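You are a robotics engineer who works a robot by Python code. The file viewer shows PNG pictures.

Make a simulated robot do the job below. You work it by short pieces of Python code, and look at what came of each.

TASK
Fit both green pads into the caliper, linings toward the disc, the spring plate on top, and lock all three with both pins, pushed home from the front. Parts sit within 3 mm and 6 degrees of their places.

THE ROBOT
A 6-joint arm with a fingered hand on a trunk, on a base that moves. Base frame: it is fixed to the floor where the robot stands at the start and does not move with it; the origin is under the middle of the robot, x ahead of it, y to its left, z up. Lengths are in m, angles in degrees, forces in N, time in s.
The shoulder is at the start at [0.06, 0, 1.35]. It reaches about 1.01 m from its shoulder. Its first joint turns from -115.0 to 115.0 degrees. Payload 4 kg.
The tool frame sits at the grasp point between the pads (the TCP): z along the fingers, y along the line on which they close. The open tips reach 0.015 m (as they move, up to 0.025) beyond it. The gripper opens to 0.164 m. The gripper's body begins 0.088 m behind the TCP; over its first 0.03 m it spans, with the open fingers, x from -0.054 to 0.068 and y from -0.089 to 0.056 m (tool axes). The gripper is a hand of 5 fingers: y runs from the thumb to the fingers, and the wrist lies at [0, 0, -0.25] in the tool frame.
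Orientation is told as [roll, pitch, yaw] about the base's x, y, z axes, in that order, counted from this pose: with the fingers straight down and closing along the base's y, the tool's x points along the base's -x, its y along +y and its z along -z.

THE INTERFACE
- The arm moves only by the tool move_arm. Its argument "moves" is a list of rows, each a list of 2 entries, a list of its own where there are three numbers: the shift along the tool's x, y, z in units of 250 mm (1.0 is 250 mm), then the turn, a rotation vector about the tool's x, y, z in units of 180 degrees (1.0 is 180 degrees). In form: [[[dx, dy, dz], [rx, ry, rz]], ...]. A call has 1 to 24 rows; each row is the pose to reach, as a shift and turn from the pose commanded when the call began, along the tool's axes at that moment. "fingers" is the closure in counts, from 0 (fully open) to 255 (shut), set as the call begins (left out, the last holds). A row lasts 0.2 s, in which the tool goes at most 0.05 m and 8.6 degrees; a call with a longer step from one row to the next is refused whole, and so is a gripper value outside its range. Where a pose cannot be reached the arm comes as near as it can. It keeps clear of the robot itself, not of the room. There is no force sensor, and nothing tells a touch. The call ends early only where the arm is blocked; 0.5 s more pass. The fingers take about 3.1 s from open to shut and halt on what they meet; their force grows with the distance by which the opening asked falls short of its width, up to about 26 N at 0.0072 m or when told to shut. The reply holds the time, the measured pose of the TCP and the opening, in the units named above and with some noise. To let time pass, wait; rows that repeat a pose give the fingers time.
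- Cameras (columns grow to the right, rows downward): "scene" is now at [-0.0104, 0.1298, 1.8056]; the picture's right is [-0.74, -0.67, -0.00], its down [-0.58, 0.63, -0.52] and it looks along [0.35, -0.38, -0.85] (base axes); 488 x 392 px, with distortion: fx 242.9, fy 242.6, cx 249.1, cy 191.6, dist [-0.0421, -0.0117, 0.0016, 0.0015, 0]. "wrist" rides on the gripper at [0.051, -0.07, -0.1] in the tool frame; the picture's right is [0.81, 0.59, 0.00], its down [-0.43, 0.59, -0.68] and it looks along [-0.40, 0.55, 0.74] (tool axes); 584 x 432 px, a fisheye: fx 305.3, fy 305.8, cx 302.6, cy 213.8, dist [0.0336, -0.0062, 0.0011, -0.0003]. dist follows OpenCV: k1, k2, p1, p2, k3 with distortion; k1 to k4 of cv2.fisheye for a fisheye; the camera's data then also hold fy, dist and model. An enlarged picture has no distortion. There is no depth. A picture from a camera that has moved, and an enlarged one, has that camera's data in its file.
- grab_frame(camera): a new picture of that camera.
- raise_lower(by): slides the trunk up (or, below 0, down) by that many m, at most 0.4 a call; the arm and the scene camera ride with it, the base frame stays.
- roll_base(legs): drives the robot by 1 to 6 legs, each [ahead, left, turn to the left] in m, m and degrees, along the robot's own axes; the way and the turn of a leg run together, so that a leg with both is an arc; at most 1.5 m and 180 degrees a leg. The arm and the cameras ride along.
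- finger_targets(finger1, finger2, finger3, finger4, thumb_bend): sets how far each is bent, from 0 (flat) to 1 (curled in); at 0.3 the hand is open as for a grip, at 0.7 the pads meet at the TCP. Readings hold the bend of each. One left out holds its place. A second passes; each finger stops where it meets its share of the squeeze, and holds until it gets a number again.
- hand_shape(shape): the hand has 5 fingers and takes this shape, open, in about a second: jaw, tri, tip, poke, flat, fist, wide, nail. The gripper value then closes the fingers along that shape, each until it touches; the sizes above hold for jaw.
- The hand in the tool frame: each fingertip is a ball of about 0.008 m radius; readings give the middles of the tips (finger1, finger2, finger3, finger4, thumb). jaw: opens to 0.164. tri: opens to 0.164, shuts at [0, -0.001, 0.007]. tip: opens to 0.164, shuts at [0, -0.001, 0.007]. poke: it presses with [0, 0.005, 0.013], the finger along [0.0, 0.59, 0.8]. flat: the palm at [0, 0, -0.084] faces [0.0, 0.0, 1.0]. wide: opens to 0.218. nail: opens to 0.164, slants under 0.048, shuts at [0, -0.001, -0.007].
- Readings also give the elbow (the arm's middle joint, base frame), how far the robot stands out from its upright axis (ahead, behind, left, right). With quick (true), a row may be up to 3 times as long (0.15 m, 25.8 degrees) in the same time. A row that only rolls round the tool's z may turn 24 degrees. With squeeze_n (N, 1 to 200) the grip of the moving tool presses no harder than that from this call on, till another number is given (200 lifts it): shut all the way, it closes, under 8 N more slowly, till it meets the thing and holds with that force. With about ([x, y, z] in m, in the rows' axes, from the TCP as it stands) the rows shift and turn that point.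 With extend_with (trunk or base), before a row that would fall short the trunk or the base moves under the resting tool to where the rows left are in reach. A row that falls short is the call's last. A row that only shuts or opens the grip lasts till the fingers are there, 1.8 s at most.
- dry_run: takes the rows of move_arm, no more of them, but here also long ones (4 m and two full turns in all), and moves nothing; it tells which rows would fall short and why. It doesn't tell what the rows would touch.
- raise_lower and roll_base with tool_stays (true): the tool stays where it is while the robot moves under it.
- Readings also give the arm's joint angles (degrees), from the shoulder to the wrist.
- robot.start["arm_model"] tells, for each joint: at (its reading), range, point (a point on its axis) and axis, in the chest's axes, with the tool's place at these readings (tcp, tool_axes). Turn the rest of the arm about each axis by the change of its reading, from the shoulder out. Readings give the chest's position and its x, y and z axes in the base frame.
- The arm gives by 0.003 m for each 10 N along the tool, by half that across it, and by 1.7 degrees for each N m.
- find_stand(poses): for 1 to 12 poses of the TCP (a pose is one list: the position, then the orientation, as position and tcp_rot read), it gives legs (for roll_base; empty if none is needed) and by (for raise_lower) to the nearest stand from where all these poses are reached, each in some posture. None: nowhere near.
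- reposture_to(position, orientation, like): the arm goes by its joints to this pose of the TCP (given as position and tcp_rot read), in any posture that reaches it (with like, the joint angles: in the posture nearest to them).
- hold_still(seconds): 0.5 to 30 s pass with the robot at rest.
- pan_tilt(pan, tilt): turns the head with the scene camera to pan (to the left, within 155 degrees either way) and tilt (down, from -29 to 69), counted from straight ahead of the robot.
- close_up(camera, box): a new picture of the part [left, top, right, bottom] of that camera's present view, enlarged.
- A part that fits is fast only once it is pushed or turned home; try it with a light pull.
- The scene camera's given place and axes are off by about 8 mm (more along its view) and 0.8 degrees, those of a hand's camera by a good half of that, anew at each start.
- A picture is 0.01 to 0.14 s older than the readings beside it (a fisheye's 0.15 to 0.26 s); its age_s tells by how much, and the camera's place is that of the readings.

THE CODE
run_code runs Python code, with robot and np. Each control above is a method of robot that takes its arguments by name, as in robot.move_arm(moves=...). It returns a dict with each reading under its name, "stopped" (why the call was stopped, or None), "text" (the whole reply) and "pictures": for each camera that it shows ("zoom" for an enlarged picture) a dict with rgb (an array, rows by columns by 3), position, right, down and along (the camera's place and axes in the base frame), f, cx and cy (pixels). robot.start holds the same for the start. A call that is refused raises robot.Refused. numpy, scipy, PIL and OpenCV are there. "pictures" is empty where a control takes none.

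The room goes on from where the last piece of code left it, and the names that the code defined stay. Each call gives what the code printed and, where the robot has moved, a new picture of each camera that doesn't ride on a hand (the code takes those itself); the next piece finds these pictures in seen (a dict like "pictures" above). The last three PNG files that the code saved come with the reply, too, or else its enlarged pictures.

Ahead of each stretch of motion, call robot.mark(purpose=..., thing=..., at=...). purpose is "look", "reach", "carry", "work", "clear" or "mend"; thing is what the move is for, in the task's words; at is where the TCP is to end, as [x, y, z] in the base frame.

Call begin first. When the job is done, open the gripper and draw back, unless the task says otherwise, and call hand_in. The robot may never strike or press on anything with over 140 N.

Request:
begin()

```text
The code runs in /workdir/runs/start0.
t: 0.0
position: [0.1584, -0.4378, 1.19]
tcp_rot: [0.0, 0.0, 0.0]
grip_width: 0.164
shape: jaw
bend: [0.3, 0.3, 0.3, 0.3, 0.3]
fingertips: [[0.0847, -0.0276, 0.0072], [0.053, 0.073, 0.0073], [-0.0533, 0.0727, 0.0064], [-0.0852, -0.0279, 0.0065], [0.0, -0.09, 0.0068]]
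joint angles: [77.3, 14.0, 0.0, 118.3, 0.0, 47.7, -167.3]
elbow: [0.0861, -0.1224, 1.684]
trunk travel left (down, up): [-0.878, 0.112]
robot x, y, heading: [0.0007, 0.0005, 0.0]
stands out: [0.308, 0.308, 0.308, 0.537]
chest position: [0.0008, -0.0013, 1.3498]
chest axes: [[1.0, 0.0, 0.0], [0.0, 1.0, 0.0006], [0.0, -0.0006, 1.0]]
head pan, tilt: [-47.7, 58.6]
at 0 s; pictures: scene
```

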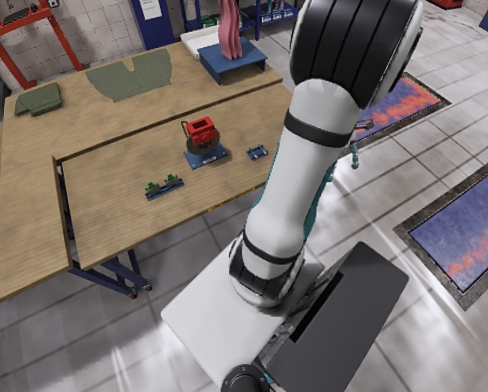

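```python
print(robot.start.keys())
print(robot.start['arm_model'])
for k,v in robot.start['pictures'].items():
    print(k,{a:b for a,b in v.items() if a!='rgb'})
from PIL import Image
def sv(p,name,s=1):
    im=Image.fromarray(p['rgb'])
    if s!=1: im=im.resize((int(im.width*s),int(im.height*s)),Image.LANCZOS)
    im.save(name)
r=robot.close_up(camera='scene',box=[130,100,280,215])
print(r['text'])
z0=r['pictures']['zoom']; print({a:b for a,b in z0.items() if a!='rgb'}, z0['rgb'].shape)
sv(z0,'z0.png')
r=robot.close_up(camera='scene',box=[165,108,245,172]); z1=r['pictures']['zoom']; sv(z1,'z1.png')
r=robot.grab_frame(camera='wrist'); w0=r['pictures']['wrist']; sv(w0,'w0.png')
print({a:b for a,b in w0.items() if a!='rgb'})
```

```text
dict_keys(['stopped', 'text', 't', 'position', 'tcp_rot', 'grip_width', 'shape', 'bend', 'fingertips', 'joint angles', 'elbow', 'trunk travel left (down, up)', 'robot x, y, heading', 'stands out', 'chest position', 'chest axes', 'head pan, tilt', 'pictures', 'arm_model'])
{'at': [77.31, 13.99, 0.0, 118.33, -0.01, 47.68, -167.3], 'range': [[-112.0, 112.0], [-18.0, 155.0], [0.0, 0.0], [2.0, 147.0], [-164.0, 164.0], [-81.0, 81.0], [-172.0, 172.0]], 'point': [[0.06, 0.0008, -0.0997], [0.06, 0.0009, 0.0003], [0.0656, -0.024, 0.103], [0.0871, -0.119, 0.3333], [0.1138, -0.2379, 0.2751], [0.1585, -0.4363, 0.0901], [0.1585, -0.4364, 0.0201]], 'axis': [[0.0, -0.0006, -1.0], [0.9756, 0.2197, -0.0001], [0.0, 0.0, 0.0], [0.9756, 0.2197, -0.0001], [0.1625, -0.7218, -0.6728], [0.9755, 0.2198, -0.0002], [-0.0001, -0.0006, -1.0]], 'slides': [False, False, False, False, False, False, False], 'tcp': [0.1585, -0.4365, -0.1599], 'tool_axes': [[-1.0, 0.0001, 0.0001], [0.0001, 1.0, -0.0006], [-0.0001, -0.0006, -1.0]]}
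scene {'position': array([-0.0104,  0.1298,  1.8056]), 'right': array([-7.392e-01, -6.735e-01, -4.000e-04]), 'down': array([-0.5751,  0.6316, -0.52  ]), 'along': array([ 0.3505, -0.3841, -0.8542]), 'f': 242.9, 'cx': 249.1, 'cy': 191.6, 'fy': 242.6, 'dist': array([-0.0421, -0.0117,  0.0016,  0.0015,  0.    ]), 'model': 'radial', 'age_s': 0.035}
wrist {'position': array([ 0.1086, -0.5079,  1.2888]), 'right': array([-8.097e-01,  5.868e-01,  7.000e-04]), 'down': array([0.432 , 0.5954, 0.6774]), 'along': array([ 0.3972,  0.5488, -0.7357]), 'f': 305.3, 'cx': 302.6, 'cy': 213.8, 'fy': 305.8, 'dist': array([ 0.0336, -0.0062,  0.0011, -0.0003]), 'model': 'fisheye', 'age_s': 0.201}
3.19 times; it has an f, cx and cy of its own
{'position': array([-0.0104,  0.1298,  1.8056]), 'right': array([-7.392e-01, -6.735e-01, -4.000e-04]), 'down': array([-0.5751,  0.6316, -0.52  ]), 'along': array([ 0.3505, -0.3841, -0.8542]), 'f': 774.9, 'cx': 388.9, 'cy': 307.8, 'age_s': 0.035} (392, 488, 3)
{'position': array([ 0.1086, -0.5079,  1.2888]), 'right': array([-8.097e-01,  5.868e-01,  7.000e-04]), 'down': array([0.432 , 0.5954, 0.6774]), 'along': array([ 0.3972,  0.5488, -0.7357]), 'f': 305.3, 'cx': 302.6, 'cy': 213.8, 'fy': 305.8, 'dist': array([ 0.0336, -0.0062,  0.0011, -0.0003]), 'model': 'fisheye', 'age_s': 0.201}
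at 0 s; pictures: z0.png, z1.png, w0.png
```

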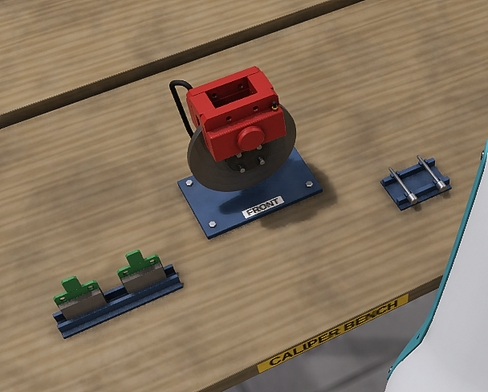

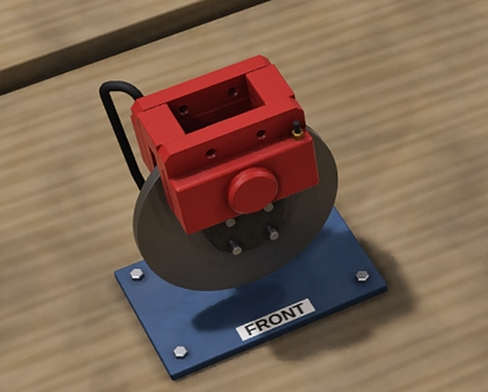

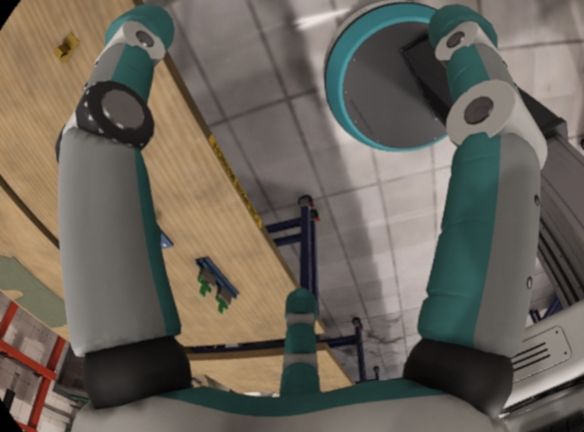

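```python
r=robot.close_up(camera='scene',box=[140,165,190,205]); z2=r['pictures']['zoom']; sv(z2,'z2.png',2);print(r['text'])
r=robot.close_up(camera='scene',box=[235,135,280,171]); z3=r['pictures']['zoom']; sv(z3,'z3.png',2);print(r['text'])
r=robot.close_up(camera='scene',box=[177,110,227,150]); z4=r['pictures']['zoom']; sv(z4,'z4.png',2);print(r['text'])
for z in (z1,z2,z3,z4): print(z['f'],z['cx'],z['cy'],z['rgb'].shape)
```

```text
9.56 times; it has an f, cx and cy of its own
10.80 times; it has an f, cx and cy of its own
9.58 times; it has an f, cx and cy of its own
1457.3 512.2 509.6 (392, 488, 3)
2321.1 1055.1 260.3 (392, 488, 3)
2624.0 153.7 614.3 (392, 488, 3)
2327.3 699.7 792.3 (392, 488, 3)
at 0 s; pictures: z2.png, z3.png, z4.png
```

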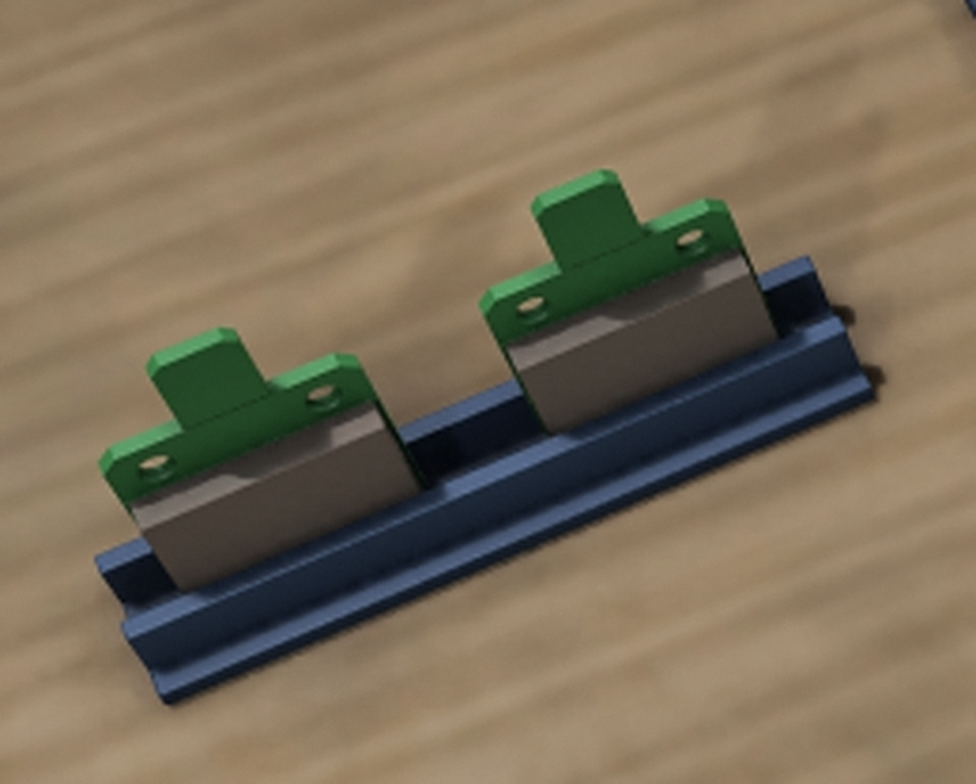

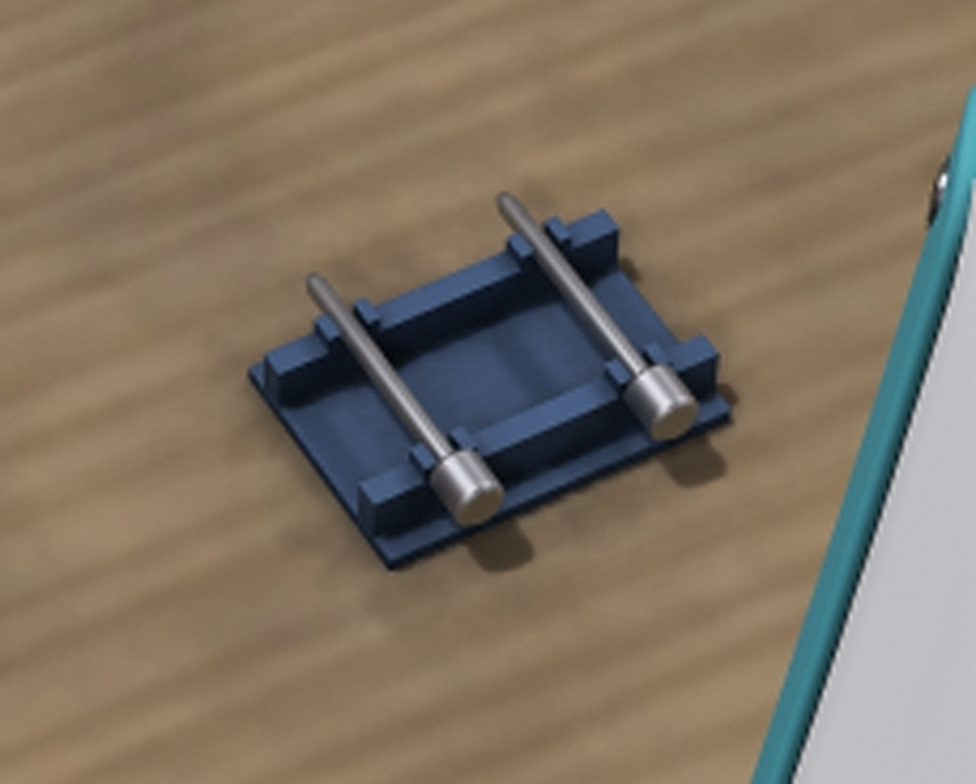

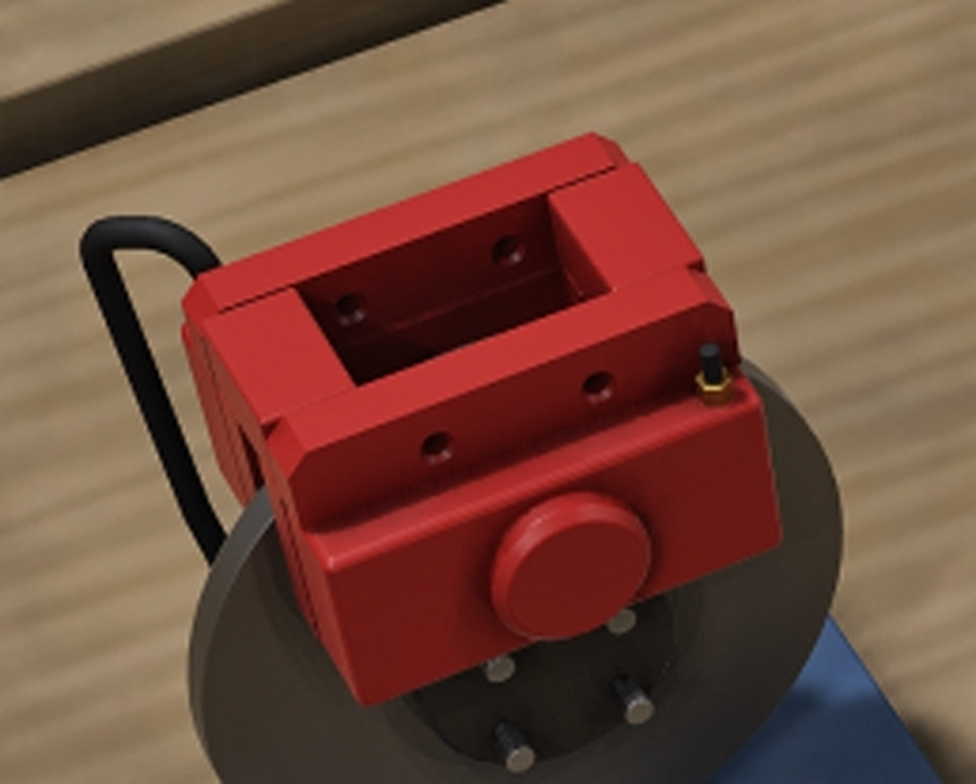

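```python
r=robot.close_up(camera='wrist',box=[30,20,105,76]); z5=r['pictures']['zoom']; sv(z5,'z5.png',1.5);print(r['text'],{a:b for a,b in z5.items() if a!='rgb'})
r=robot.close_up(camera='wrist',box=[165,245,265,320]); z6=r['pictures']['zoom']; sv(z6,'z6.png',1.5);print(r['text'],{a:b for a,b in z6.items() if a!='rgb'})
sv(robot.start['pictures']['scene'],'s0.png',2.5)
```

```text
2.90 times; it has an f, cx and cy of its own {'position': array([ 0.1086, -0.5079,  1.2888]), 'right': array([-8.097e-01,  5.868e-01,  7.000e-04]), 'down': array([0.432 , 0.5954, 0.6774]), 'along': array([ 0.3972,  0.5488, -0.7357]), 'f': 886.8, 'cx': 1295.8, 'cy': 999.6, 'age_s': 0.201}
5.09 times; it has an f, cx and cy of its own {'position': array([ 0.1086, -0.5079,  1.2888]), 'right': array([-8.097e-01,  5.868e-01,  7.000e-04]), 'down': array([0.432 , 0.5954, 0.6774]), 'along': array([ 0.3972,  0.5488, -0.7357]), 'f': 1552.5, 'cx': 776.6, 'cy': -87.2, 'age_s': 0.201}
at 0 s; pictures: z5.png, z6.png, s0.png
```

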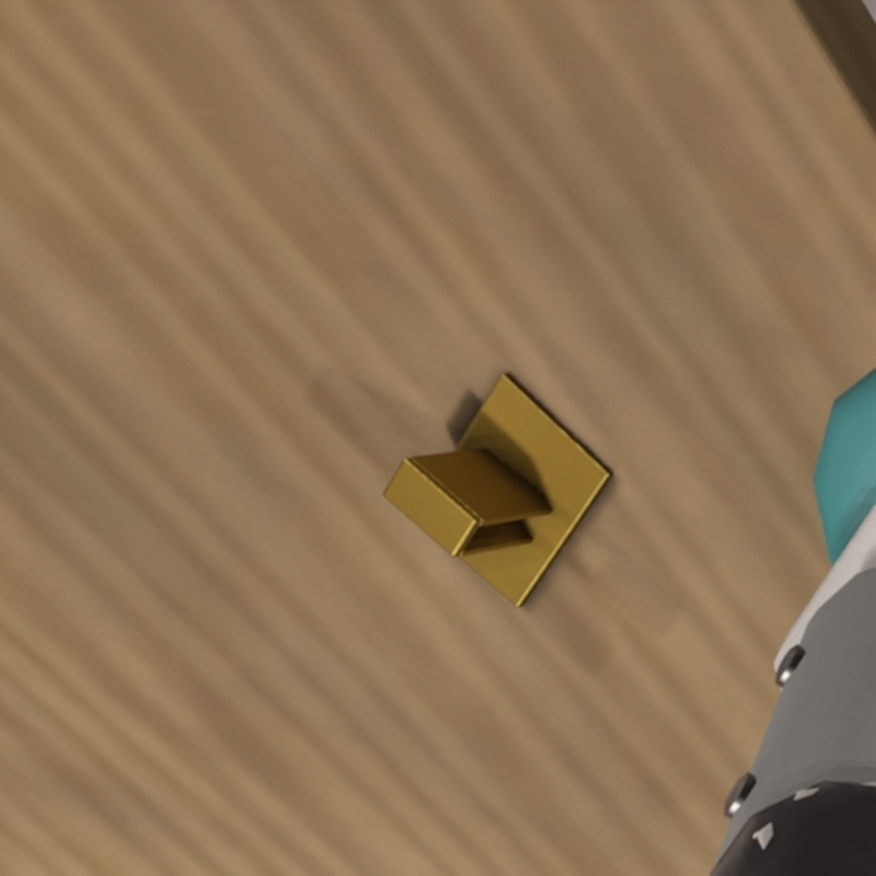

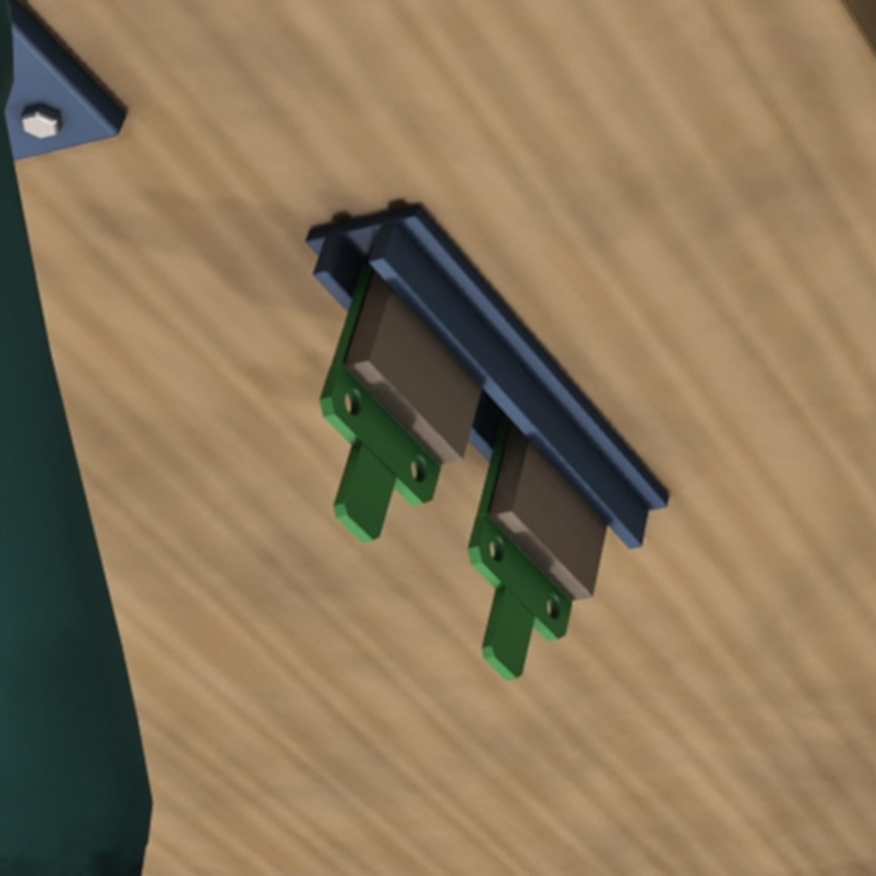

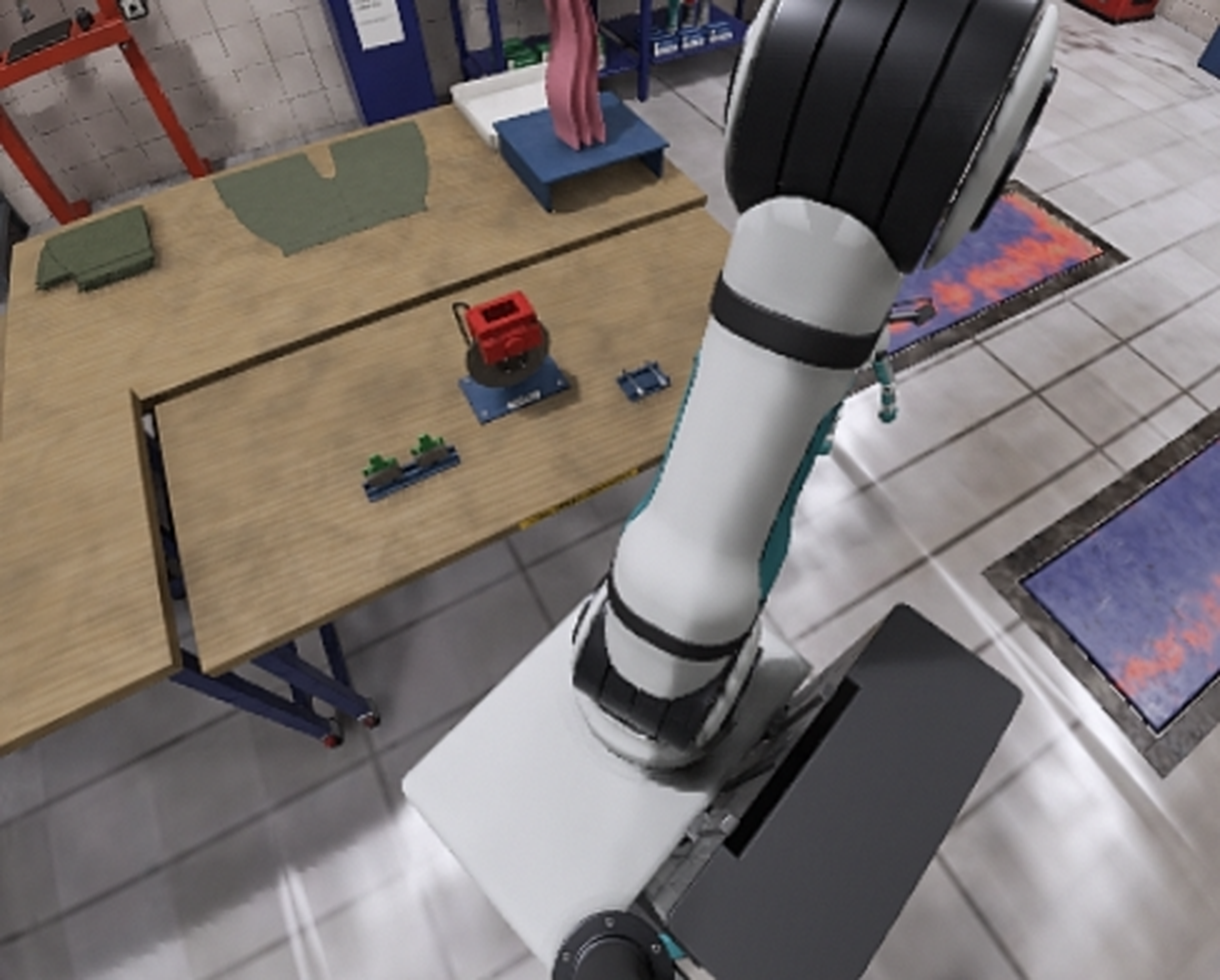

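```python
import cv2
from scipy.spatial.transform import Rotation as Rot
from scipy.optimize import least_squares
np.set_printoptions(precision=4,suppress=True,linewidth=160)
def Rc(p):
    R=np.array([p['right'],p['down'],p['along']]).T
    u,s,vt=np.linalg.svd(R); return u@vt
def ray(p,u,v,s=1):
    u=(u+.5)/s-.5; v=(v+.5)/s-.5
    if 'model' in p:
        K=np.array([[p['f'],0,p['cx']],[0,p['fy'],p['cy']],[0,0,1]])
        pt=np.array([[[u,v]]],float)
        if p['model']=='fisheye': x,y=cv2.fisheye.undistortPoints(pt,K,np.array(p['dist']))[0,0]
        else: x,y=cv2.undistortPoints(pt,K,np.array(p['dist']))[0,0]
    else:
        x=(u-p['cx'])/p['f']; y=(v-p['cy'])/p['f']
    d=Rc(p)@np.array([x,y,1]); return np.array(p['position']),d/np.linalg.norm(d)
def tri(*rays):
    A=np.zeros((3,3));b=np.zeros(3)
    for o,d in rays:
        M=np.eye(3)-np.outer(d,d);A+=M;b+=M@o
    X=np.linalg.solve(A,b)
    return X,[float(np.round(np.linalg.norm(np.cross(X-o,d)),4)) for o,d in rays]
def onz(r,z):
    o,d=r; return o+d*(z-o[2])/d[2]
for a,b in [((691,240),(351,402)),((531,306),(418,469)),((321,396),(495,549)),((155,466),(552,607)),((875,392),(420,205)),((167,699),(668,497)),((572,186),(356,522)),((191,344),(503,664))]:
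    print(tri(ray(z2,*a,2),ray(z6,*b,1.5)))
print(tri(ray(z1,181,352),ray(z6,41,123,1.5)))
```

```text
(array([ 0.7193, -0.1289,  0.8294]), [0.0036, 0.0036])
(array([ 0.7322, -0.0883,  0.8297]), [0.0029, 0.0029])
(array([ 0.7496, -0.036 ,  0.8294]), [0.003, 0.003])
(array([0.7623, 0.0045, 0.8298]), [0.0026, 0.0026])
(array([ 0.687 , -0.1457,  0.7712]), [0.0031, 0.0031])
(array([0.7465, 0.0368, 0.7722]), [0.0021, 0.0021])
(array([ 0.7275, -0.1098,  0.8635]), [0.0025, 0.0025])
(array([ 0.7562, -0.0173,  0.8651]), [0.0017, 0.0017])
(array([ 0.7376, -0.2561,  0.7848]), [0.0045, 0.0045])
at 0 s; pictures: none, as the robot has not moved
```

```python
s0=robot.start['pictures']['scene']
zt=0.768
print('edge',[onz(ray(s0,*a,2.5),zt) for a in [(205,672),(520,522),(660,457),(850,372),(157,403),(700,205)]])
print('edge w',[onz(ray(w0,*a),zt) for a in [(170,60),(215,135),(265,228),(345,380)]])
print('base plate',[onz(ray(z1,*a),zt+.01) for a in [(170,375),(386,287),(114,272)]])
print('spring',[onz(ray(z5,*a,1.5),zt+.002) for a in [(506,373),(612,474),(520,605),(485,449),(552,512),(532,540)]])
for h in (0.025,0.03,0.035,0.04,0.045): print(h,[onz(ray(z5,*a,1.5),zt+h) for a in [(408,458),(480,522),(457,556),(384,492)]])
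print('pins',[onz(ray(z3,*a,2),zt+.02) for a in [(313,277),(478,503),(504,197),(676,417)]])
for h in (0.93,0.95,0.97): print(h,[onz(ray(z4,*a,2),h) for a in [(298,288),(549,194),(611,291),(357,386)]])
```

```text
edge [array([0.6886, 0.4357, 0.768 ]), array([ 0.4984, -0.1325,  0.768 ]), array([ 0.3969, -0.4275,  0.768 ]), array([ 0.2296, -0.8927,  0.768 ]), array([1.3324, 0.2215, 0.768 ]), array([ 0.8662, -1.1495,  0.768 ])]
edge w [array([ 0.3633, -0.5507,  0.768 ]), array([ 0.4056, -0.3878,  0.768 ]), array([ 0.4914, -0.1352,  0.768 ]), array([0.9538, 1.0745, 0.768 ])]
base plate [array([ 0.7254, -0.2326,  0.778 ]), array([ 0.6559, -0.4303,  0.778 ]), array([ 0.8528, -0.275 ,  0.778 ])]
spring [array([ 0.4676, -0.7415,  0.77  ]), array([ 0.4692, -0.7131,  0.77  ]), array([ 0.5323, -0.7168,  0.77  ]), array([ 0.4938, -0.7385,  0.77  ]), array([ 0.4953, -0.7203,  0.77  ]), array([ 0.5088, -0.7212,  0.77  ])]
0.025 [array([ 0.4975, -0.7408,  0.793 ]), array([ 0.4986, -0.7227,  0.793 ]), array([ 0.5143, -0.7237,  0.793 ]), array([ 0.5131, -0.7422,  0.793 ])]
0.03 [array([ 0.4936, -0.7384,  0.798 ]), array([ 0.4946, -0.7205,  0.798 ]), array([ 0.5102, -0.7215,  0.798 ]), array([ 0.509 , -0.7398,  0.798 ])]
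0.035 [array([ 0.4897, -0.7361,  0.803 ]), array([ 0.4907, -0.7183,  0.803 ]), array([ 0.5061, -0.7193,  0.803 ]), array([ 0.5049, -0.7374,  0.803 ])]
0.04 [array([ 0.4858, -0.7337,  0.808 ]), array([ 0.4868, -0.7162,  0.808 ]), array([ 0.502 , -0.7171,  0.808 ]), array([ 0.5009, -0.7351,  0.808 ])]
0.045 [array([ 0.4818, -0.7314,  0.813 ]), array([ 0.4828, -0.714 ,  0.813 ]), array([ 0.4979, -0.715 ,  0.813 ]), array([ 0.4968, -0.7327,  0.813 ])]
pins [array([ 0.5977, -0.5389,  0.788 ]), array([ 0.5179, -0.5119,  0.788 ]), array([ 0.5796, -0.5922,  0.788 ]), array([ 0.4994, -0.566 ,  0.788 ])]
0.93 [array([ 0.8363, -0.3649,  0.93  ]), array([ 0.8136, -0.4338,  0.93  ]), array([ 0.774, -0.42 ,  0.93 ]), array([ 0.7973, -0.3516,  0.93  ])]
0.95 [array([ 0.8169, -0.3536,  0.95  ]), array([ 0.7947, -0.4209,  0.95  ]), array([ 0.7561, -0.4075,  0.95  ]), array([ 0.7788, -0.3406,  0.95  ])]
0.97 [array([ 0.7976, -0.3423,  0.97  ]), array([ 0.7759, -0.4081,  0.97  ]), array([ 0.7382, -0.3949,  0.97  ]), array([ 0.7604, -0.3296,  0.97  ])]
at 0 s; pictures: none, as the robot has not moved
```

```python
th=np.radians(-18.7)
U=np.array([np.cos(th),np.sin(th),0]);V=np.array([-np.sin(th),np.cos(th),0]);Z=np.array([0,0,1.])
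B=np.array([U,V,Z]).T   # bench->base
def b2w(p): return B@np.array(p,float)
def w2b(p): return B.T@np.array(p,float)
st=b2w([0.16,-0.17,0]);print(st)
robot.mark(purpose='reach',thing='green pad',at=[0.7275,-0.11,0.855])
r=robot.roll_base(legs=[[float(st[0]),float(st[1]),-18.7]])
print(r['text'])
r=robot.pan_tilt(pan=-5,tilt=52)
print(r['text'])
```

```text
[ 0.097  -0.2123  0.    ]
t: 2.1
position: [0.073, -0.6921, 1.1882]
tcp_rot: [0.2, 0.0, -18.4]
grip_width: 0.164
shape: jaw
bend: [0.3, 0.3, 0.3, 0.3, 0.3]
fingertips: [[0.0847, -0.0276, 0.0072], [0.053, 0.073, 0.0073], [-0.0533, 0.0727, 0.0064], [-0.0852, -0.0279, 0.0065], [0.0, -0.09, 0.0068]]
joint angles: [77.3, 14.1, 0.0, 118.2, 0.0, 47.7, -167.3]
elbow: [0.1055, -0.369, 1.6837]
trunk travel left (down, up): [-0.878, 0.112]
robot x, y, heading: [0.0649, -0.2256, -18.2]
stands out: [0.308, 0.349, 0.308, 0.538]
chest position: [0.0601, -0.2269, 1.3503]
chest axes: [[0.949, -0.3154, -0.0002], [0.3154, 0.949, 0.0011], [-0.0002, -0.0011, 1.0]]
head pan, tilt: [-47.7, 58.6]
t: 3.6
position: [0.0718, -0.6907, 1.1883]
tcp_rot: [0.1, 0.0, -18.4]
grip_width: 0.164
shape: jaw
bend: [0.3, 0.3, 0.3, 0.3, 0.3]
fingertips: [[0.0847, -0.0276, 0.0072], [0.053, 0.073, 0.0073], [-0.0533, 0.0727, 0.0064], [-0.0852, -0.0279, 0.0065], [0.0, -0.09, 0.0068]]
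joint angles: [77.3, 14.0, 0.0, 118.3, 0.0, 47.7, -167.3]
elbow: [0.1055, -0.369, 1.6837]
trunk travel left (down, up): [-0.878, 0.112]
robot x, y, heading: [0.0649, -0.2256, -18.2]
stands out: [0.308, 0.349, 0.308, 0.537]
chest position: [0.0606, -0.2259, 1.3487]
chest axes: [[0.949, -0.3152, 0.0], [0.3152, 0.949, 0.0006], [-0.0002, -0.0006, 1.0]]
head pan, tilt: [-4.9, 52.0]
at 4 s; pictures: scene
```

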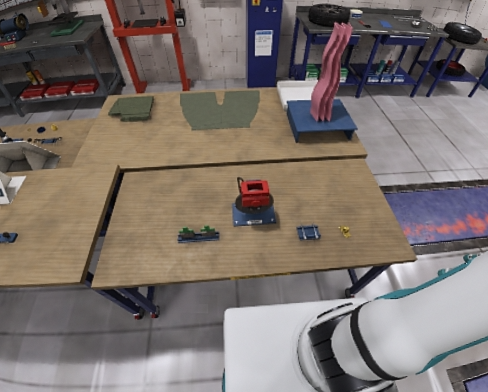

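```python
def zoom(cam,box,name=None,s=1):
    r=robot.close_up(camera=cam,box=[int(round(b)) for b in box]); p=r['pictures']['zoom']
    p['rd']={k:r.get(k) for k in ('position','tcp_rot','fingertips','joint angles','chest position','chest axes')}
    if name: sv(p,name,s)
    return p
a1=zoom('scene',[215,168,295,232],'a1.png',2.5)
a2=zoom('scene',[160,204,240,268],'a2.png',2.5)
a3=zoom('scene',[285,200,365,264],'a3.png',2.5)
print({a:b for a,b in a1.items() if a!='rgb'})
```

```text
{'position': array([ 0.1373, -0.0638,  1.8146]), 'right': array([-0.3958, -0.9184, -0.0006]), 'down': array([-0.724 ,  0.3124, -0.6149]), 'along': array([ 0.5649, -0.2429, -0.7886]), 'f': 1479.8, 'cx': 207.8, 'cy': 144.5, 'age_s': 0.025, 'rd': {'position': None, 'tcp_rot': None, 'fingertips': None, 'joint angles': None, 'chest position': None, 'chest axes': None}}
at 4 s; pictures: a1.png, a2.png, a3.png
```

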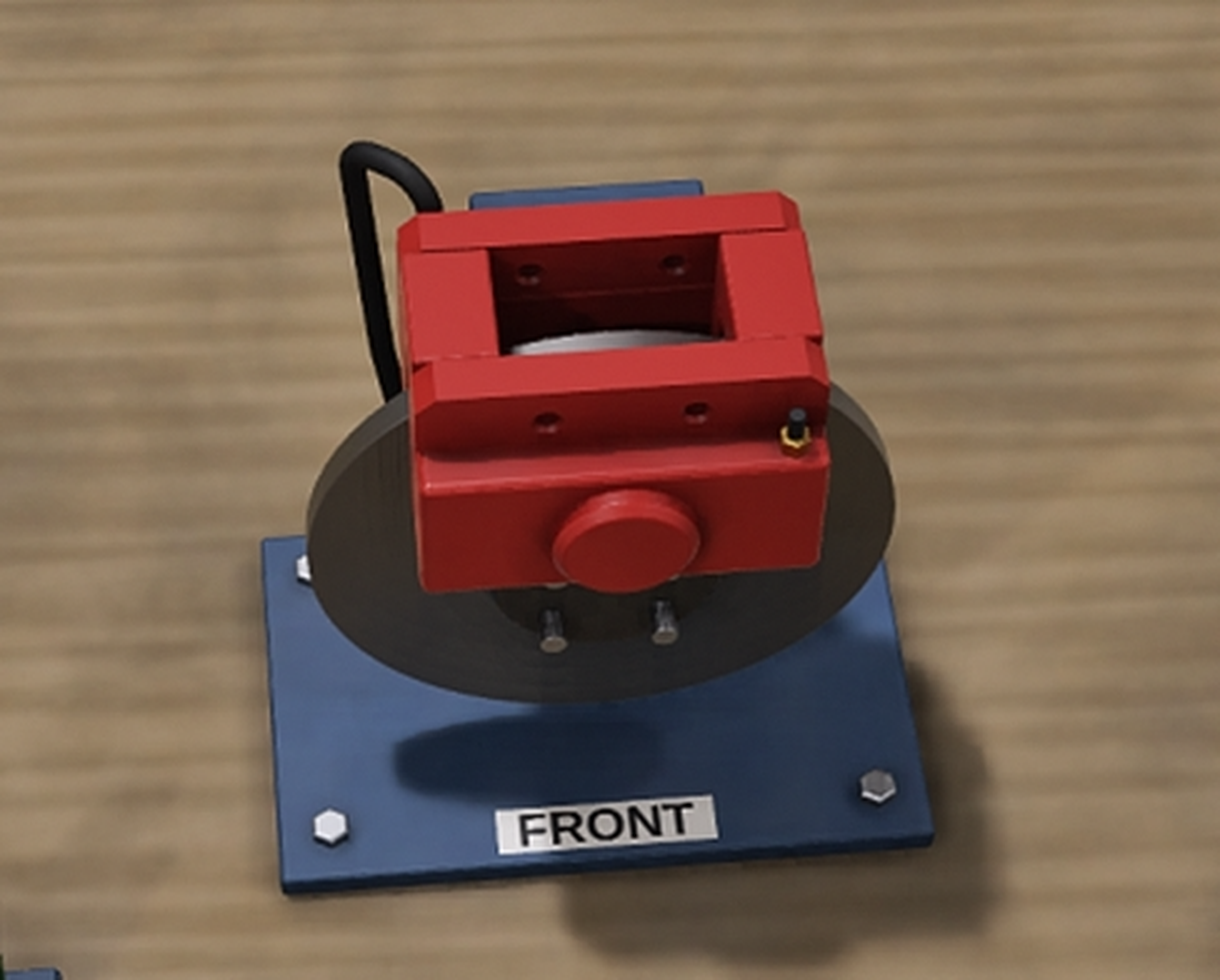

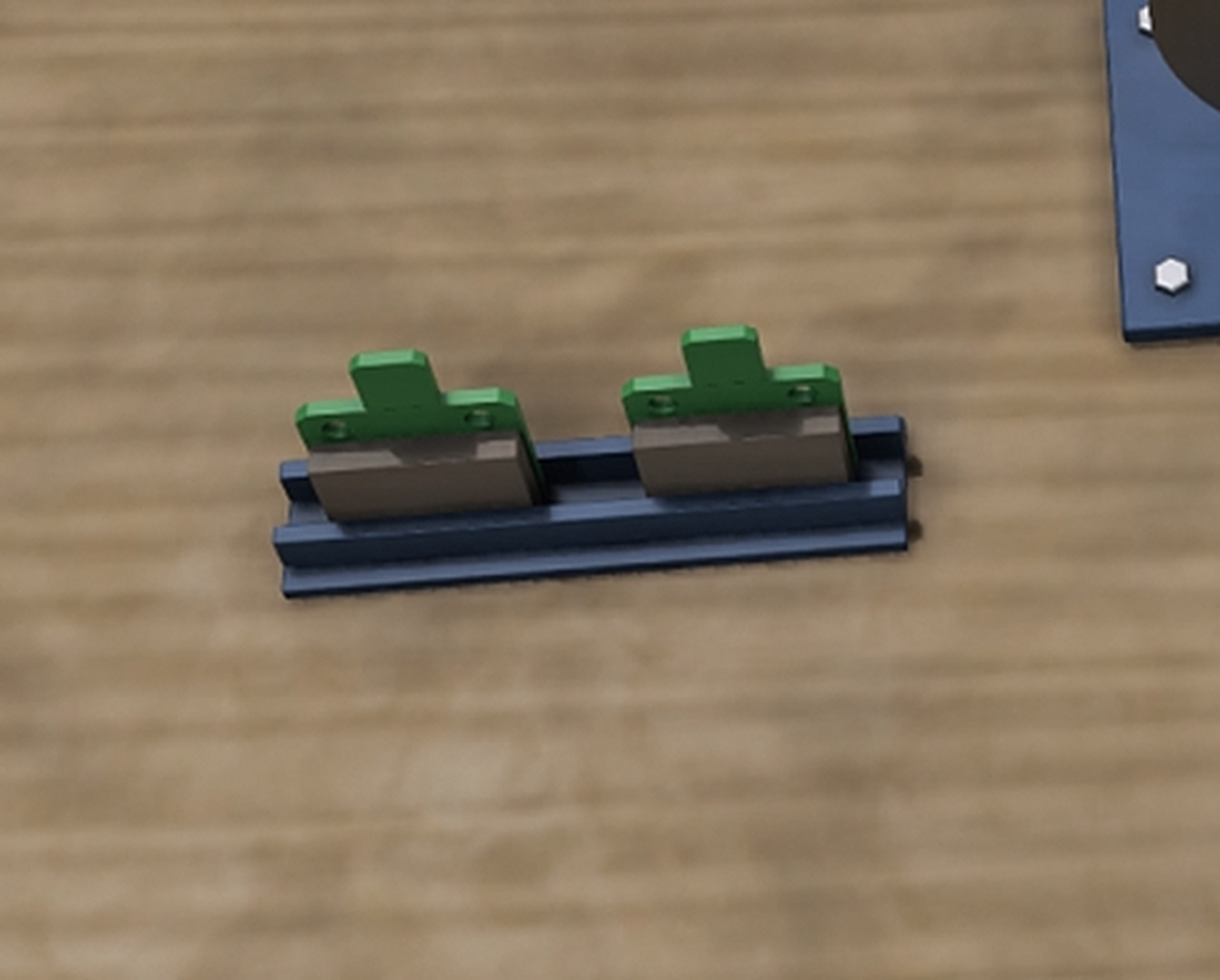

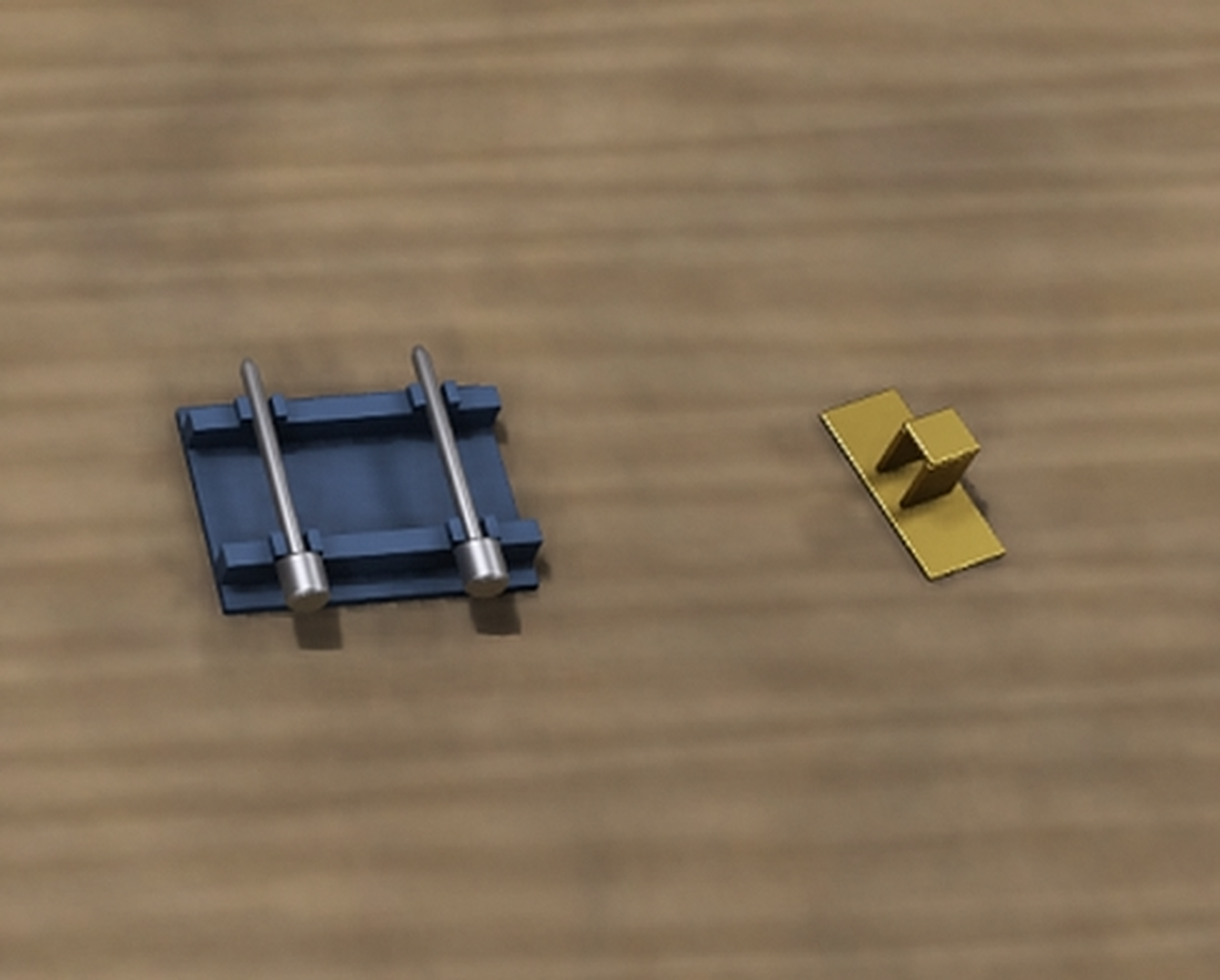

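```python
OBS=[]  # (view, cam, name, dir_cam(3), sigma_rad)
VIEWS={}
def addobs(view,cam,p,s,pts,sig=1.0):
    if view not in VIEWS: VIEWS[view]=dict(cam=cam,o=np.array(p['position'],float),R=Rc(p))
    for n,(u,v) in pts.items():
        o,d=ray(p,u,v,s); OBS.append((view,cam,n,Rc(p).T@d,sig/min(p['f'],1800)))
addobs('s0','scene',z4,2,dict(oBL=(298,288),oBR=(549,194),oFR=(611,291),oFL=(357,386),hFL=(436,446),hFR=(597,385),hBL=(349,307),hBR=(507,250)))
addobs('s0','scene',z1,1,dict(bFL=(181,352),bFR=(363,276)))
addobs('s0','scene',z2,2,dict(pRr=(691,240),pRl=(531,306),pLr=(321,396),pLl=(155,466),tR=(572,186),tL=(191,344)))
addobs('s0','scene',z3,2,dict(tipL=(313,275),tipR=(504,195),hdL=(480,505),hdR=(677,418)))
addobs('s1','scene',a1,2.5,dict(oBL=(488,249),oBR=(721,234),oFR=(736,340),oFL=(499,355),hFL=(546,421),hFR=(696,411),hBL=(528,273),hBR=(673,264),bFL=(330,826),bFR=(877,785)))
addobs('s1','scene',a2,2.5,dict(pRr=(803,393),pRl=(662,404),pLr=(479,418),pLl=(335,429),tR=(719,333),tL=(388,357)))
addobs('s1','scene',a3,2.5,dict(tipL=(248,361),tipR=(420,347),hdL=(309,595),hdR=(489,581),sBL=(820,415),sFR=(1005,551),sFL=(931,579),kFR=(980,448),kFL=(931,462),kBL=(905,423),kBR=(953,407)))
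addobs('w0','wrist',z5,1.5,dict(sFR=(506,373),sFL=(612,474),sBL=(520,605),kFR=(408,458),kFL=(480,522),kBL=(457,556),kBR=(384,492)))
addobs('w0','wrist',z6,1.5,dict(pRr=(351,402),pRl=(418,469),pLr=(495,549),pLl=(552,607),tR=(356,522),tL=(503,664),bFL=(41,123)))
def BA(verbose=True,extra=None):
    names=sorted({o[2] for o in OBS if sum(1 for q in OBS if q[2]==o[2])>=2})
    views=list(VIEWS)
    X0=[]
    for n in names:
        X0.append(tri(*[(VIEWS[o[0]]['o'],VIEWS[o[0]]['R']@o[3]) for o in OBS if o[2]==n])[0])
    x0=np.concatenate([np.zeros(12),np.zeros(6*len(views)),np.ravel(X0)])
    obs=[o for o in OBS if o[2] in names]
    def unpack(x):
        m={'scene':x[:6],'wrist':x[6:12]}
        vv={}
        for i,v in enumerate(views):
            W=VIEWS[v]; e=x[12+6*i:18+6*i]; c=m[W['cam']]
            vv[v]=(W['o']+W['R']@c[:3]+e[:3], Rot.from_rotvec(e[3:]).as_matrix()@W['R']@Rot.from_rotvec(c[3:]).as_matrix())
        P={n:x[12+6*len(views)+3*i:][:3] for i,n in enumerate(names)}
        return m,vv,P
    def res(x):
        m,vv,P=unpack(x);out=[]
        for v,c,n,d,sg in obs:
            o,R=vv[v]; q=R.T@(P[n]-o); out.append((q/np.linalg.norm(q)-d)/sg)
        out+= [m['scene'][:3]/[.006,.006,.01],m['scene'][3:]/np.radians(.6),m['wrist'][:3]/[.0035,.0035,.005],m['wrist'][3:]/np.radians(.4)]
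        for i,v in enumerate(views):
            e=x[12+6*i:18+6*i]; sp,sr=VIEWS[v].get('sig',(.0007,.08))
            out+=[e[:3]/sp,e[3:]/np.radians(sr)]
        if extra: out+=extra(m,vv,P)
        return np.concatenate(out)
    s=least_squares(res,x0,x_scale=1e-3,loss='soft_l1',f_scale=2)
    m,vv,P=unpack(s.x)
    C=np.linalg.inv(s.jac.T@s.jac);sd=np.sqrt(np.diag(C))
    if verbose:
        print('cost',s.cost,len(s.fun))
        for k,i in (('scene',0),('wrist',6)): print(k,m[k][:3]*1e3,np.degrees(m[k][3:]),'sd',sd[i:i+3]*1e3,np.degrees(sd[i+3:i+6]))
        for i,n in enumerate(names): print(n,w2b(P[n]),np.round(sd[12+6*len(views)+3*i:][:3]*1e3,1))
        for j,o in enumerate(obs):
            e=np.linalg.norm(s.fun[3*j:3*j+3])
            if e>2.5: print('res',o[0],o[2],round(e,1))
    return m,vv,P
M,VV,P=BA()
```

```text
cost 8.031595389860342 213
scene [-1.2567 -1.591  10.2069] [ 0.4965  0.2165 -0.5727] sd [5.1702 4.0778 6.1491] [0.2308 0.3099 0.3251]
wrist [ 0.8223 -0.2013 -1.854 ] [-0.1064  0.1785  0.1854] sd [3.2923 3.4436 4.6716] [0.3583 0.3051 0.3324]
bFL [ 0.7763 -0.0108  0.7932] [7.  5.2 8.3]
bFR [ 0.7802 -0.187   0.7925] [ 8.4  6.6 11.4]
hBL [ 0.8361 -0.0763  0.992 ] [8.  5.7 8.8]
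hBR [ 0.837  -0.1183  0.9915] [8.2 5.9 9. ]
hFL [ 0.7829 -0.0772  0.9914] [7.4 5.4 8.6]
hFR [ 0.783  -0.1192  0.9919] [7.6 5.6 8.7]
hdL [ 0.6589 -0.3226  0.7986] [ 7.6  7.  10.9]
hdR [ 0.6586 -0.3783  0.8008] [ 7.8  7.5 11.2]
kBL [ 0.6967 -0.5171  0.8136] [10.6  8.7 13.2]
kBR [ 0.7015 -0.5343  0.8132] [10.9  9.2 13.6]
kFL [ 0.6831 -0.5213  0.8126] [10.5  8.8 13.5]
kFR [ 0.6864 -0.5377  0.8138] [10.8  9.3 13.9]
oBL [ 0.8367 -0.0651  1.0026] [8.  5.6 8.7]
oBR [ 0.8372 -0.1316  1.0036] [8.2 6.  9. ]
oFL [ 0.797  -0.0651  1.0042] [7.5 5.4 8.5]
oFR [ 0.7975 -0.1312  1.0047] [7.8 5.8 8.8]
pLl [0.7133 0.239  0.8393] [6.  4.8 8.4]
pLr [0.7144 0.1972 0.8388] [6.  4.8 8.2]
pRl [0.7152 0.1431 0.8389] [6.  4.8 8. ]
pRr [0.7164 0.1012 0.8385] [6.  4.8 7.8]
sBL [ 0.7182 -0.5062  0.7831] [10.8  8.6 13.6]
sFL [ 0.6577 -0.5222  0.7847] [10.3  8.9 14.6]
sFR [ 0.6659 -0.5491  0.7837] [10.8  9.8 15.4]
tL [0.7153 0.2173 0.8735] [5.9 4.7 8. ]
tR [0.7184 0.1221 0.8716] [5.9 4.8 7.6]
tipL [ 0.7374 -0.3188  0.8067] [ 8.3  7.4 11.2]
tipR [ 0.74   -0.3755  0.8045] [ 8.5  8.  11.6]
at 4 s; pictures: none, as the robot has not moved
```

```python
from scipy.spatial.transform import Slerp
R0=np.diag([-1.,1,-1])
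def rot2R(rpy): return Rot.from_euler('xyz',rpy,degrees=True).as_matrix()@R0
def R2rot(R): return Rot.from_matrix(R@R0.T).as_euler('xyz',degrees=True)
def Rb(yaw,pitch=0,roll=0): # orientation in the bench frame -> base matrix
    return B@Rot.from_euler('xyz',[roll,pitch,yaw],degrees=True).as_matrix()@R0
CAMP=np.array([0.051,-0.07,-0.1])
r=robot.hand_shape(shape='tri'); print(r['text'])
ps=[robot.grab_frame(camera='wrist') for i in range(6)]
print(ps[0].keys()); print(ps[0]['text'])
for q in ps: print(q['pictures']['wrist']['position'],q['pictures']['wrist']['along'],q.get('position'))
sv(ps[-1]['pictures']['wrist'],'w.png',2)
```

```text
t: 4.5
position: [0.0718, -0.6908, 1.1883]
tcp_rot: [0.1, 0.0, -18.4]
grip_width: 0.164
shape: tri
bend: [0.05, 0.3, 0.3, 0.05, 0.26]
fingertips: [[0.1106, -0.0357, -0.0108], [0.053, 0.073, 0.0073], [-0.0533, 0.0727, 0.0064], [-0.1106, -0.0353, -0.0105], [0.0, -0.09, 0.0068]]
joint angles: [77.3, 14.0, 0.0, 118.3, 0.0, 47.7, -167.3]
elbow: [0.1055, -0.369, 1.6837]
trunk travel left (down, up): [-0.878, 0.112]
robot x, y, heading: [0.0649, -0.2256, -18.2]
stands out: [0.308, 0.349, 0.308, 0.537]
chest position: [0.0605, -0.2259, 1.3487]
chest axes: [[0.949, -0.3152, 0.0], [0.3152, 0.949, 0.0006], [-0.0002, -0.0006, 1.0]]
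head pan, tilt: [-4.9, 52.0]
dict_keys(['stopped', 'text', 'taken', 'pictures'])
taken
[ 0.0027 -0.7425  1.2895] [ 0.5518  0.396  -0.7339] None
[ 0.0027 -0.7425  1.2895] [ 0.5518  0.396  -0.7339] None
[ 0.0027 -0.7425  1.2895] [ 0.5518  0.396  -0.7339] None
[ 0.0027 -0.7425  1.2895] [ 0.5518  0.396  -0.7339] None
[ 0.0027 -0.7425  1.2895] [ 0.5518  0.396  -0.7339] None
[ 0.0027 -0.7425  1.2895] [ 0.5518  0.396  -0.7339] None
at 5 s; pictures: scene, w.png
```

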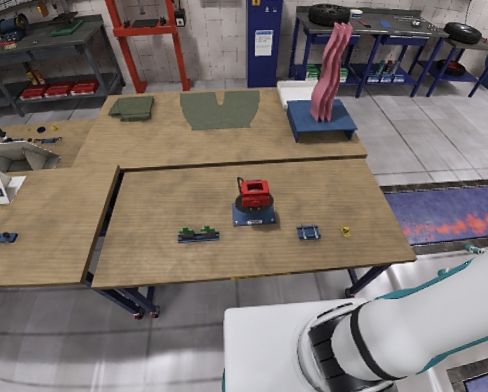

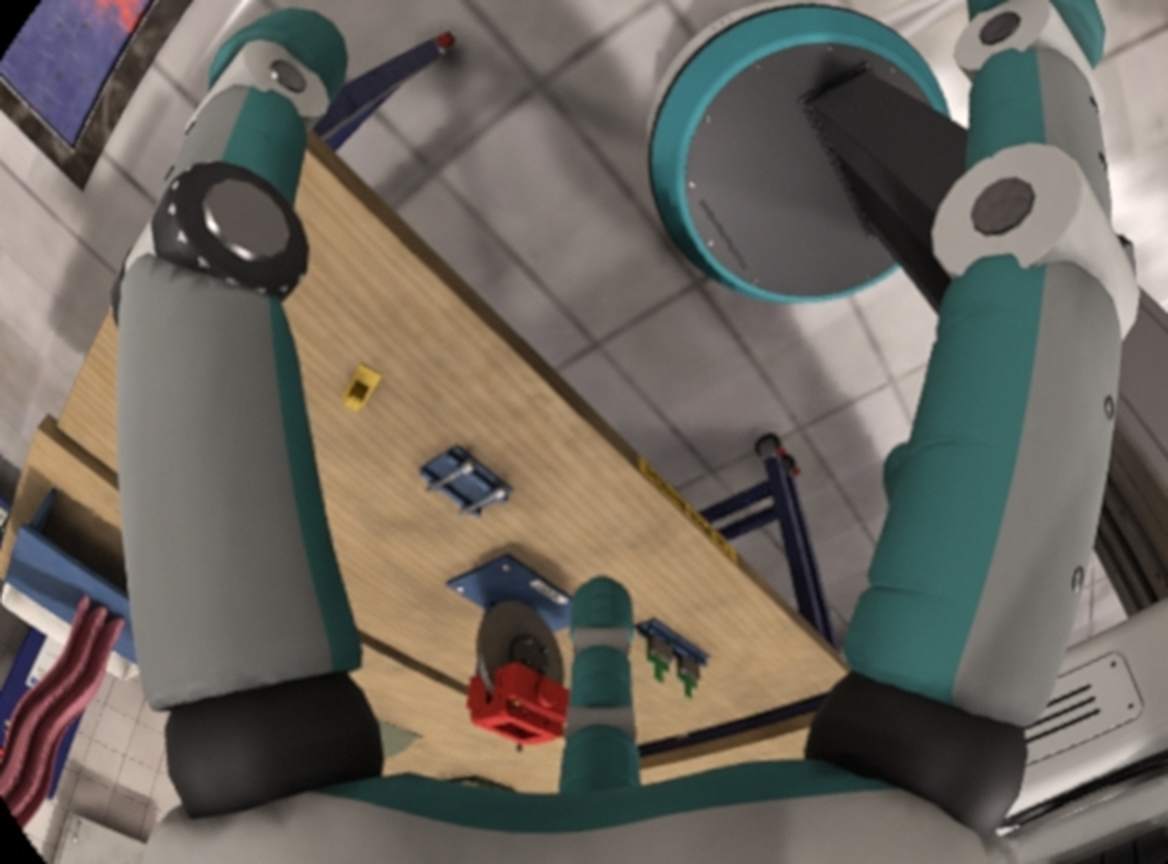

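```python
b1=zoom('wrist',[215,265,305,385],'b1.png',2)
b2=zoom('wrist',[165,175,265,265],'b2.png',2)
b3=zoom('wrist',[300,295,375,355],'b3.png',2)
for z in (b1,b2,b3): print(z['f'],z['rgb'].shape,z['position'])
```

```text
1246.1 (584, 584, 3) [ 0.0027 -0.7425  1.2895]
1617.7 (584, 584, 3) [ 0.0027 -0.7425  1.2895]
2178.6 (584, 584, 3) [ 0.0027 -0.7425  1.2895]
at 5 s; pictures: b1.png, b2.png, b3.png
```

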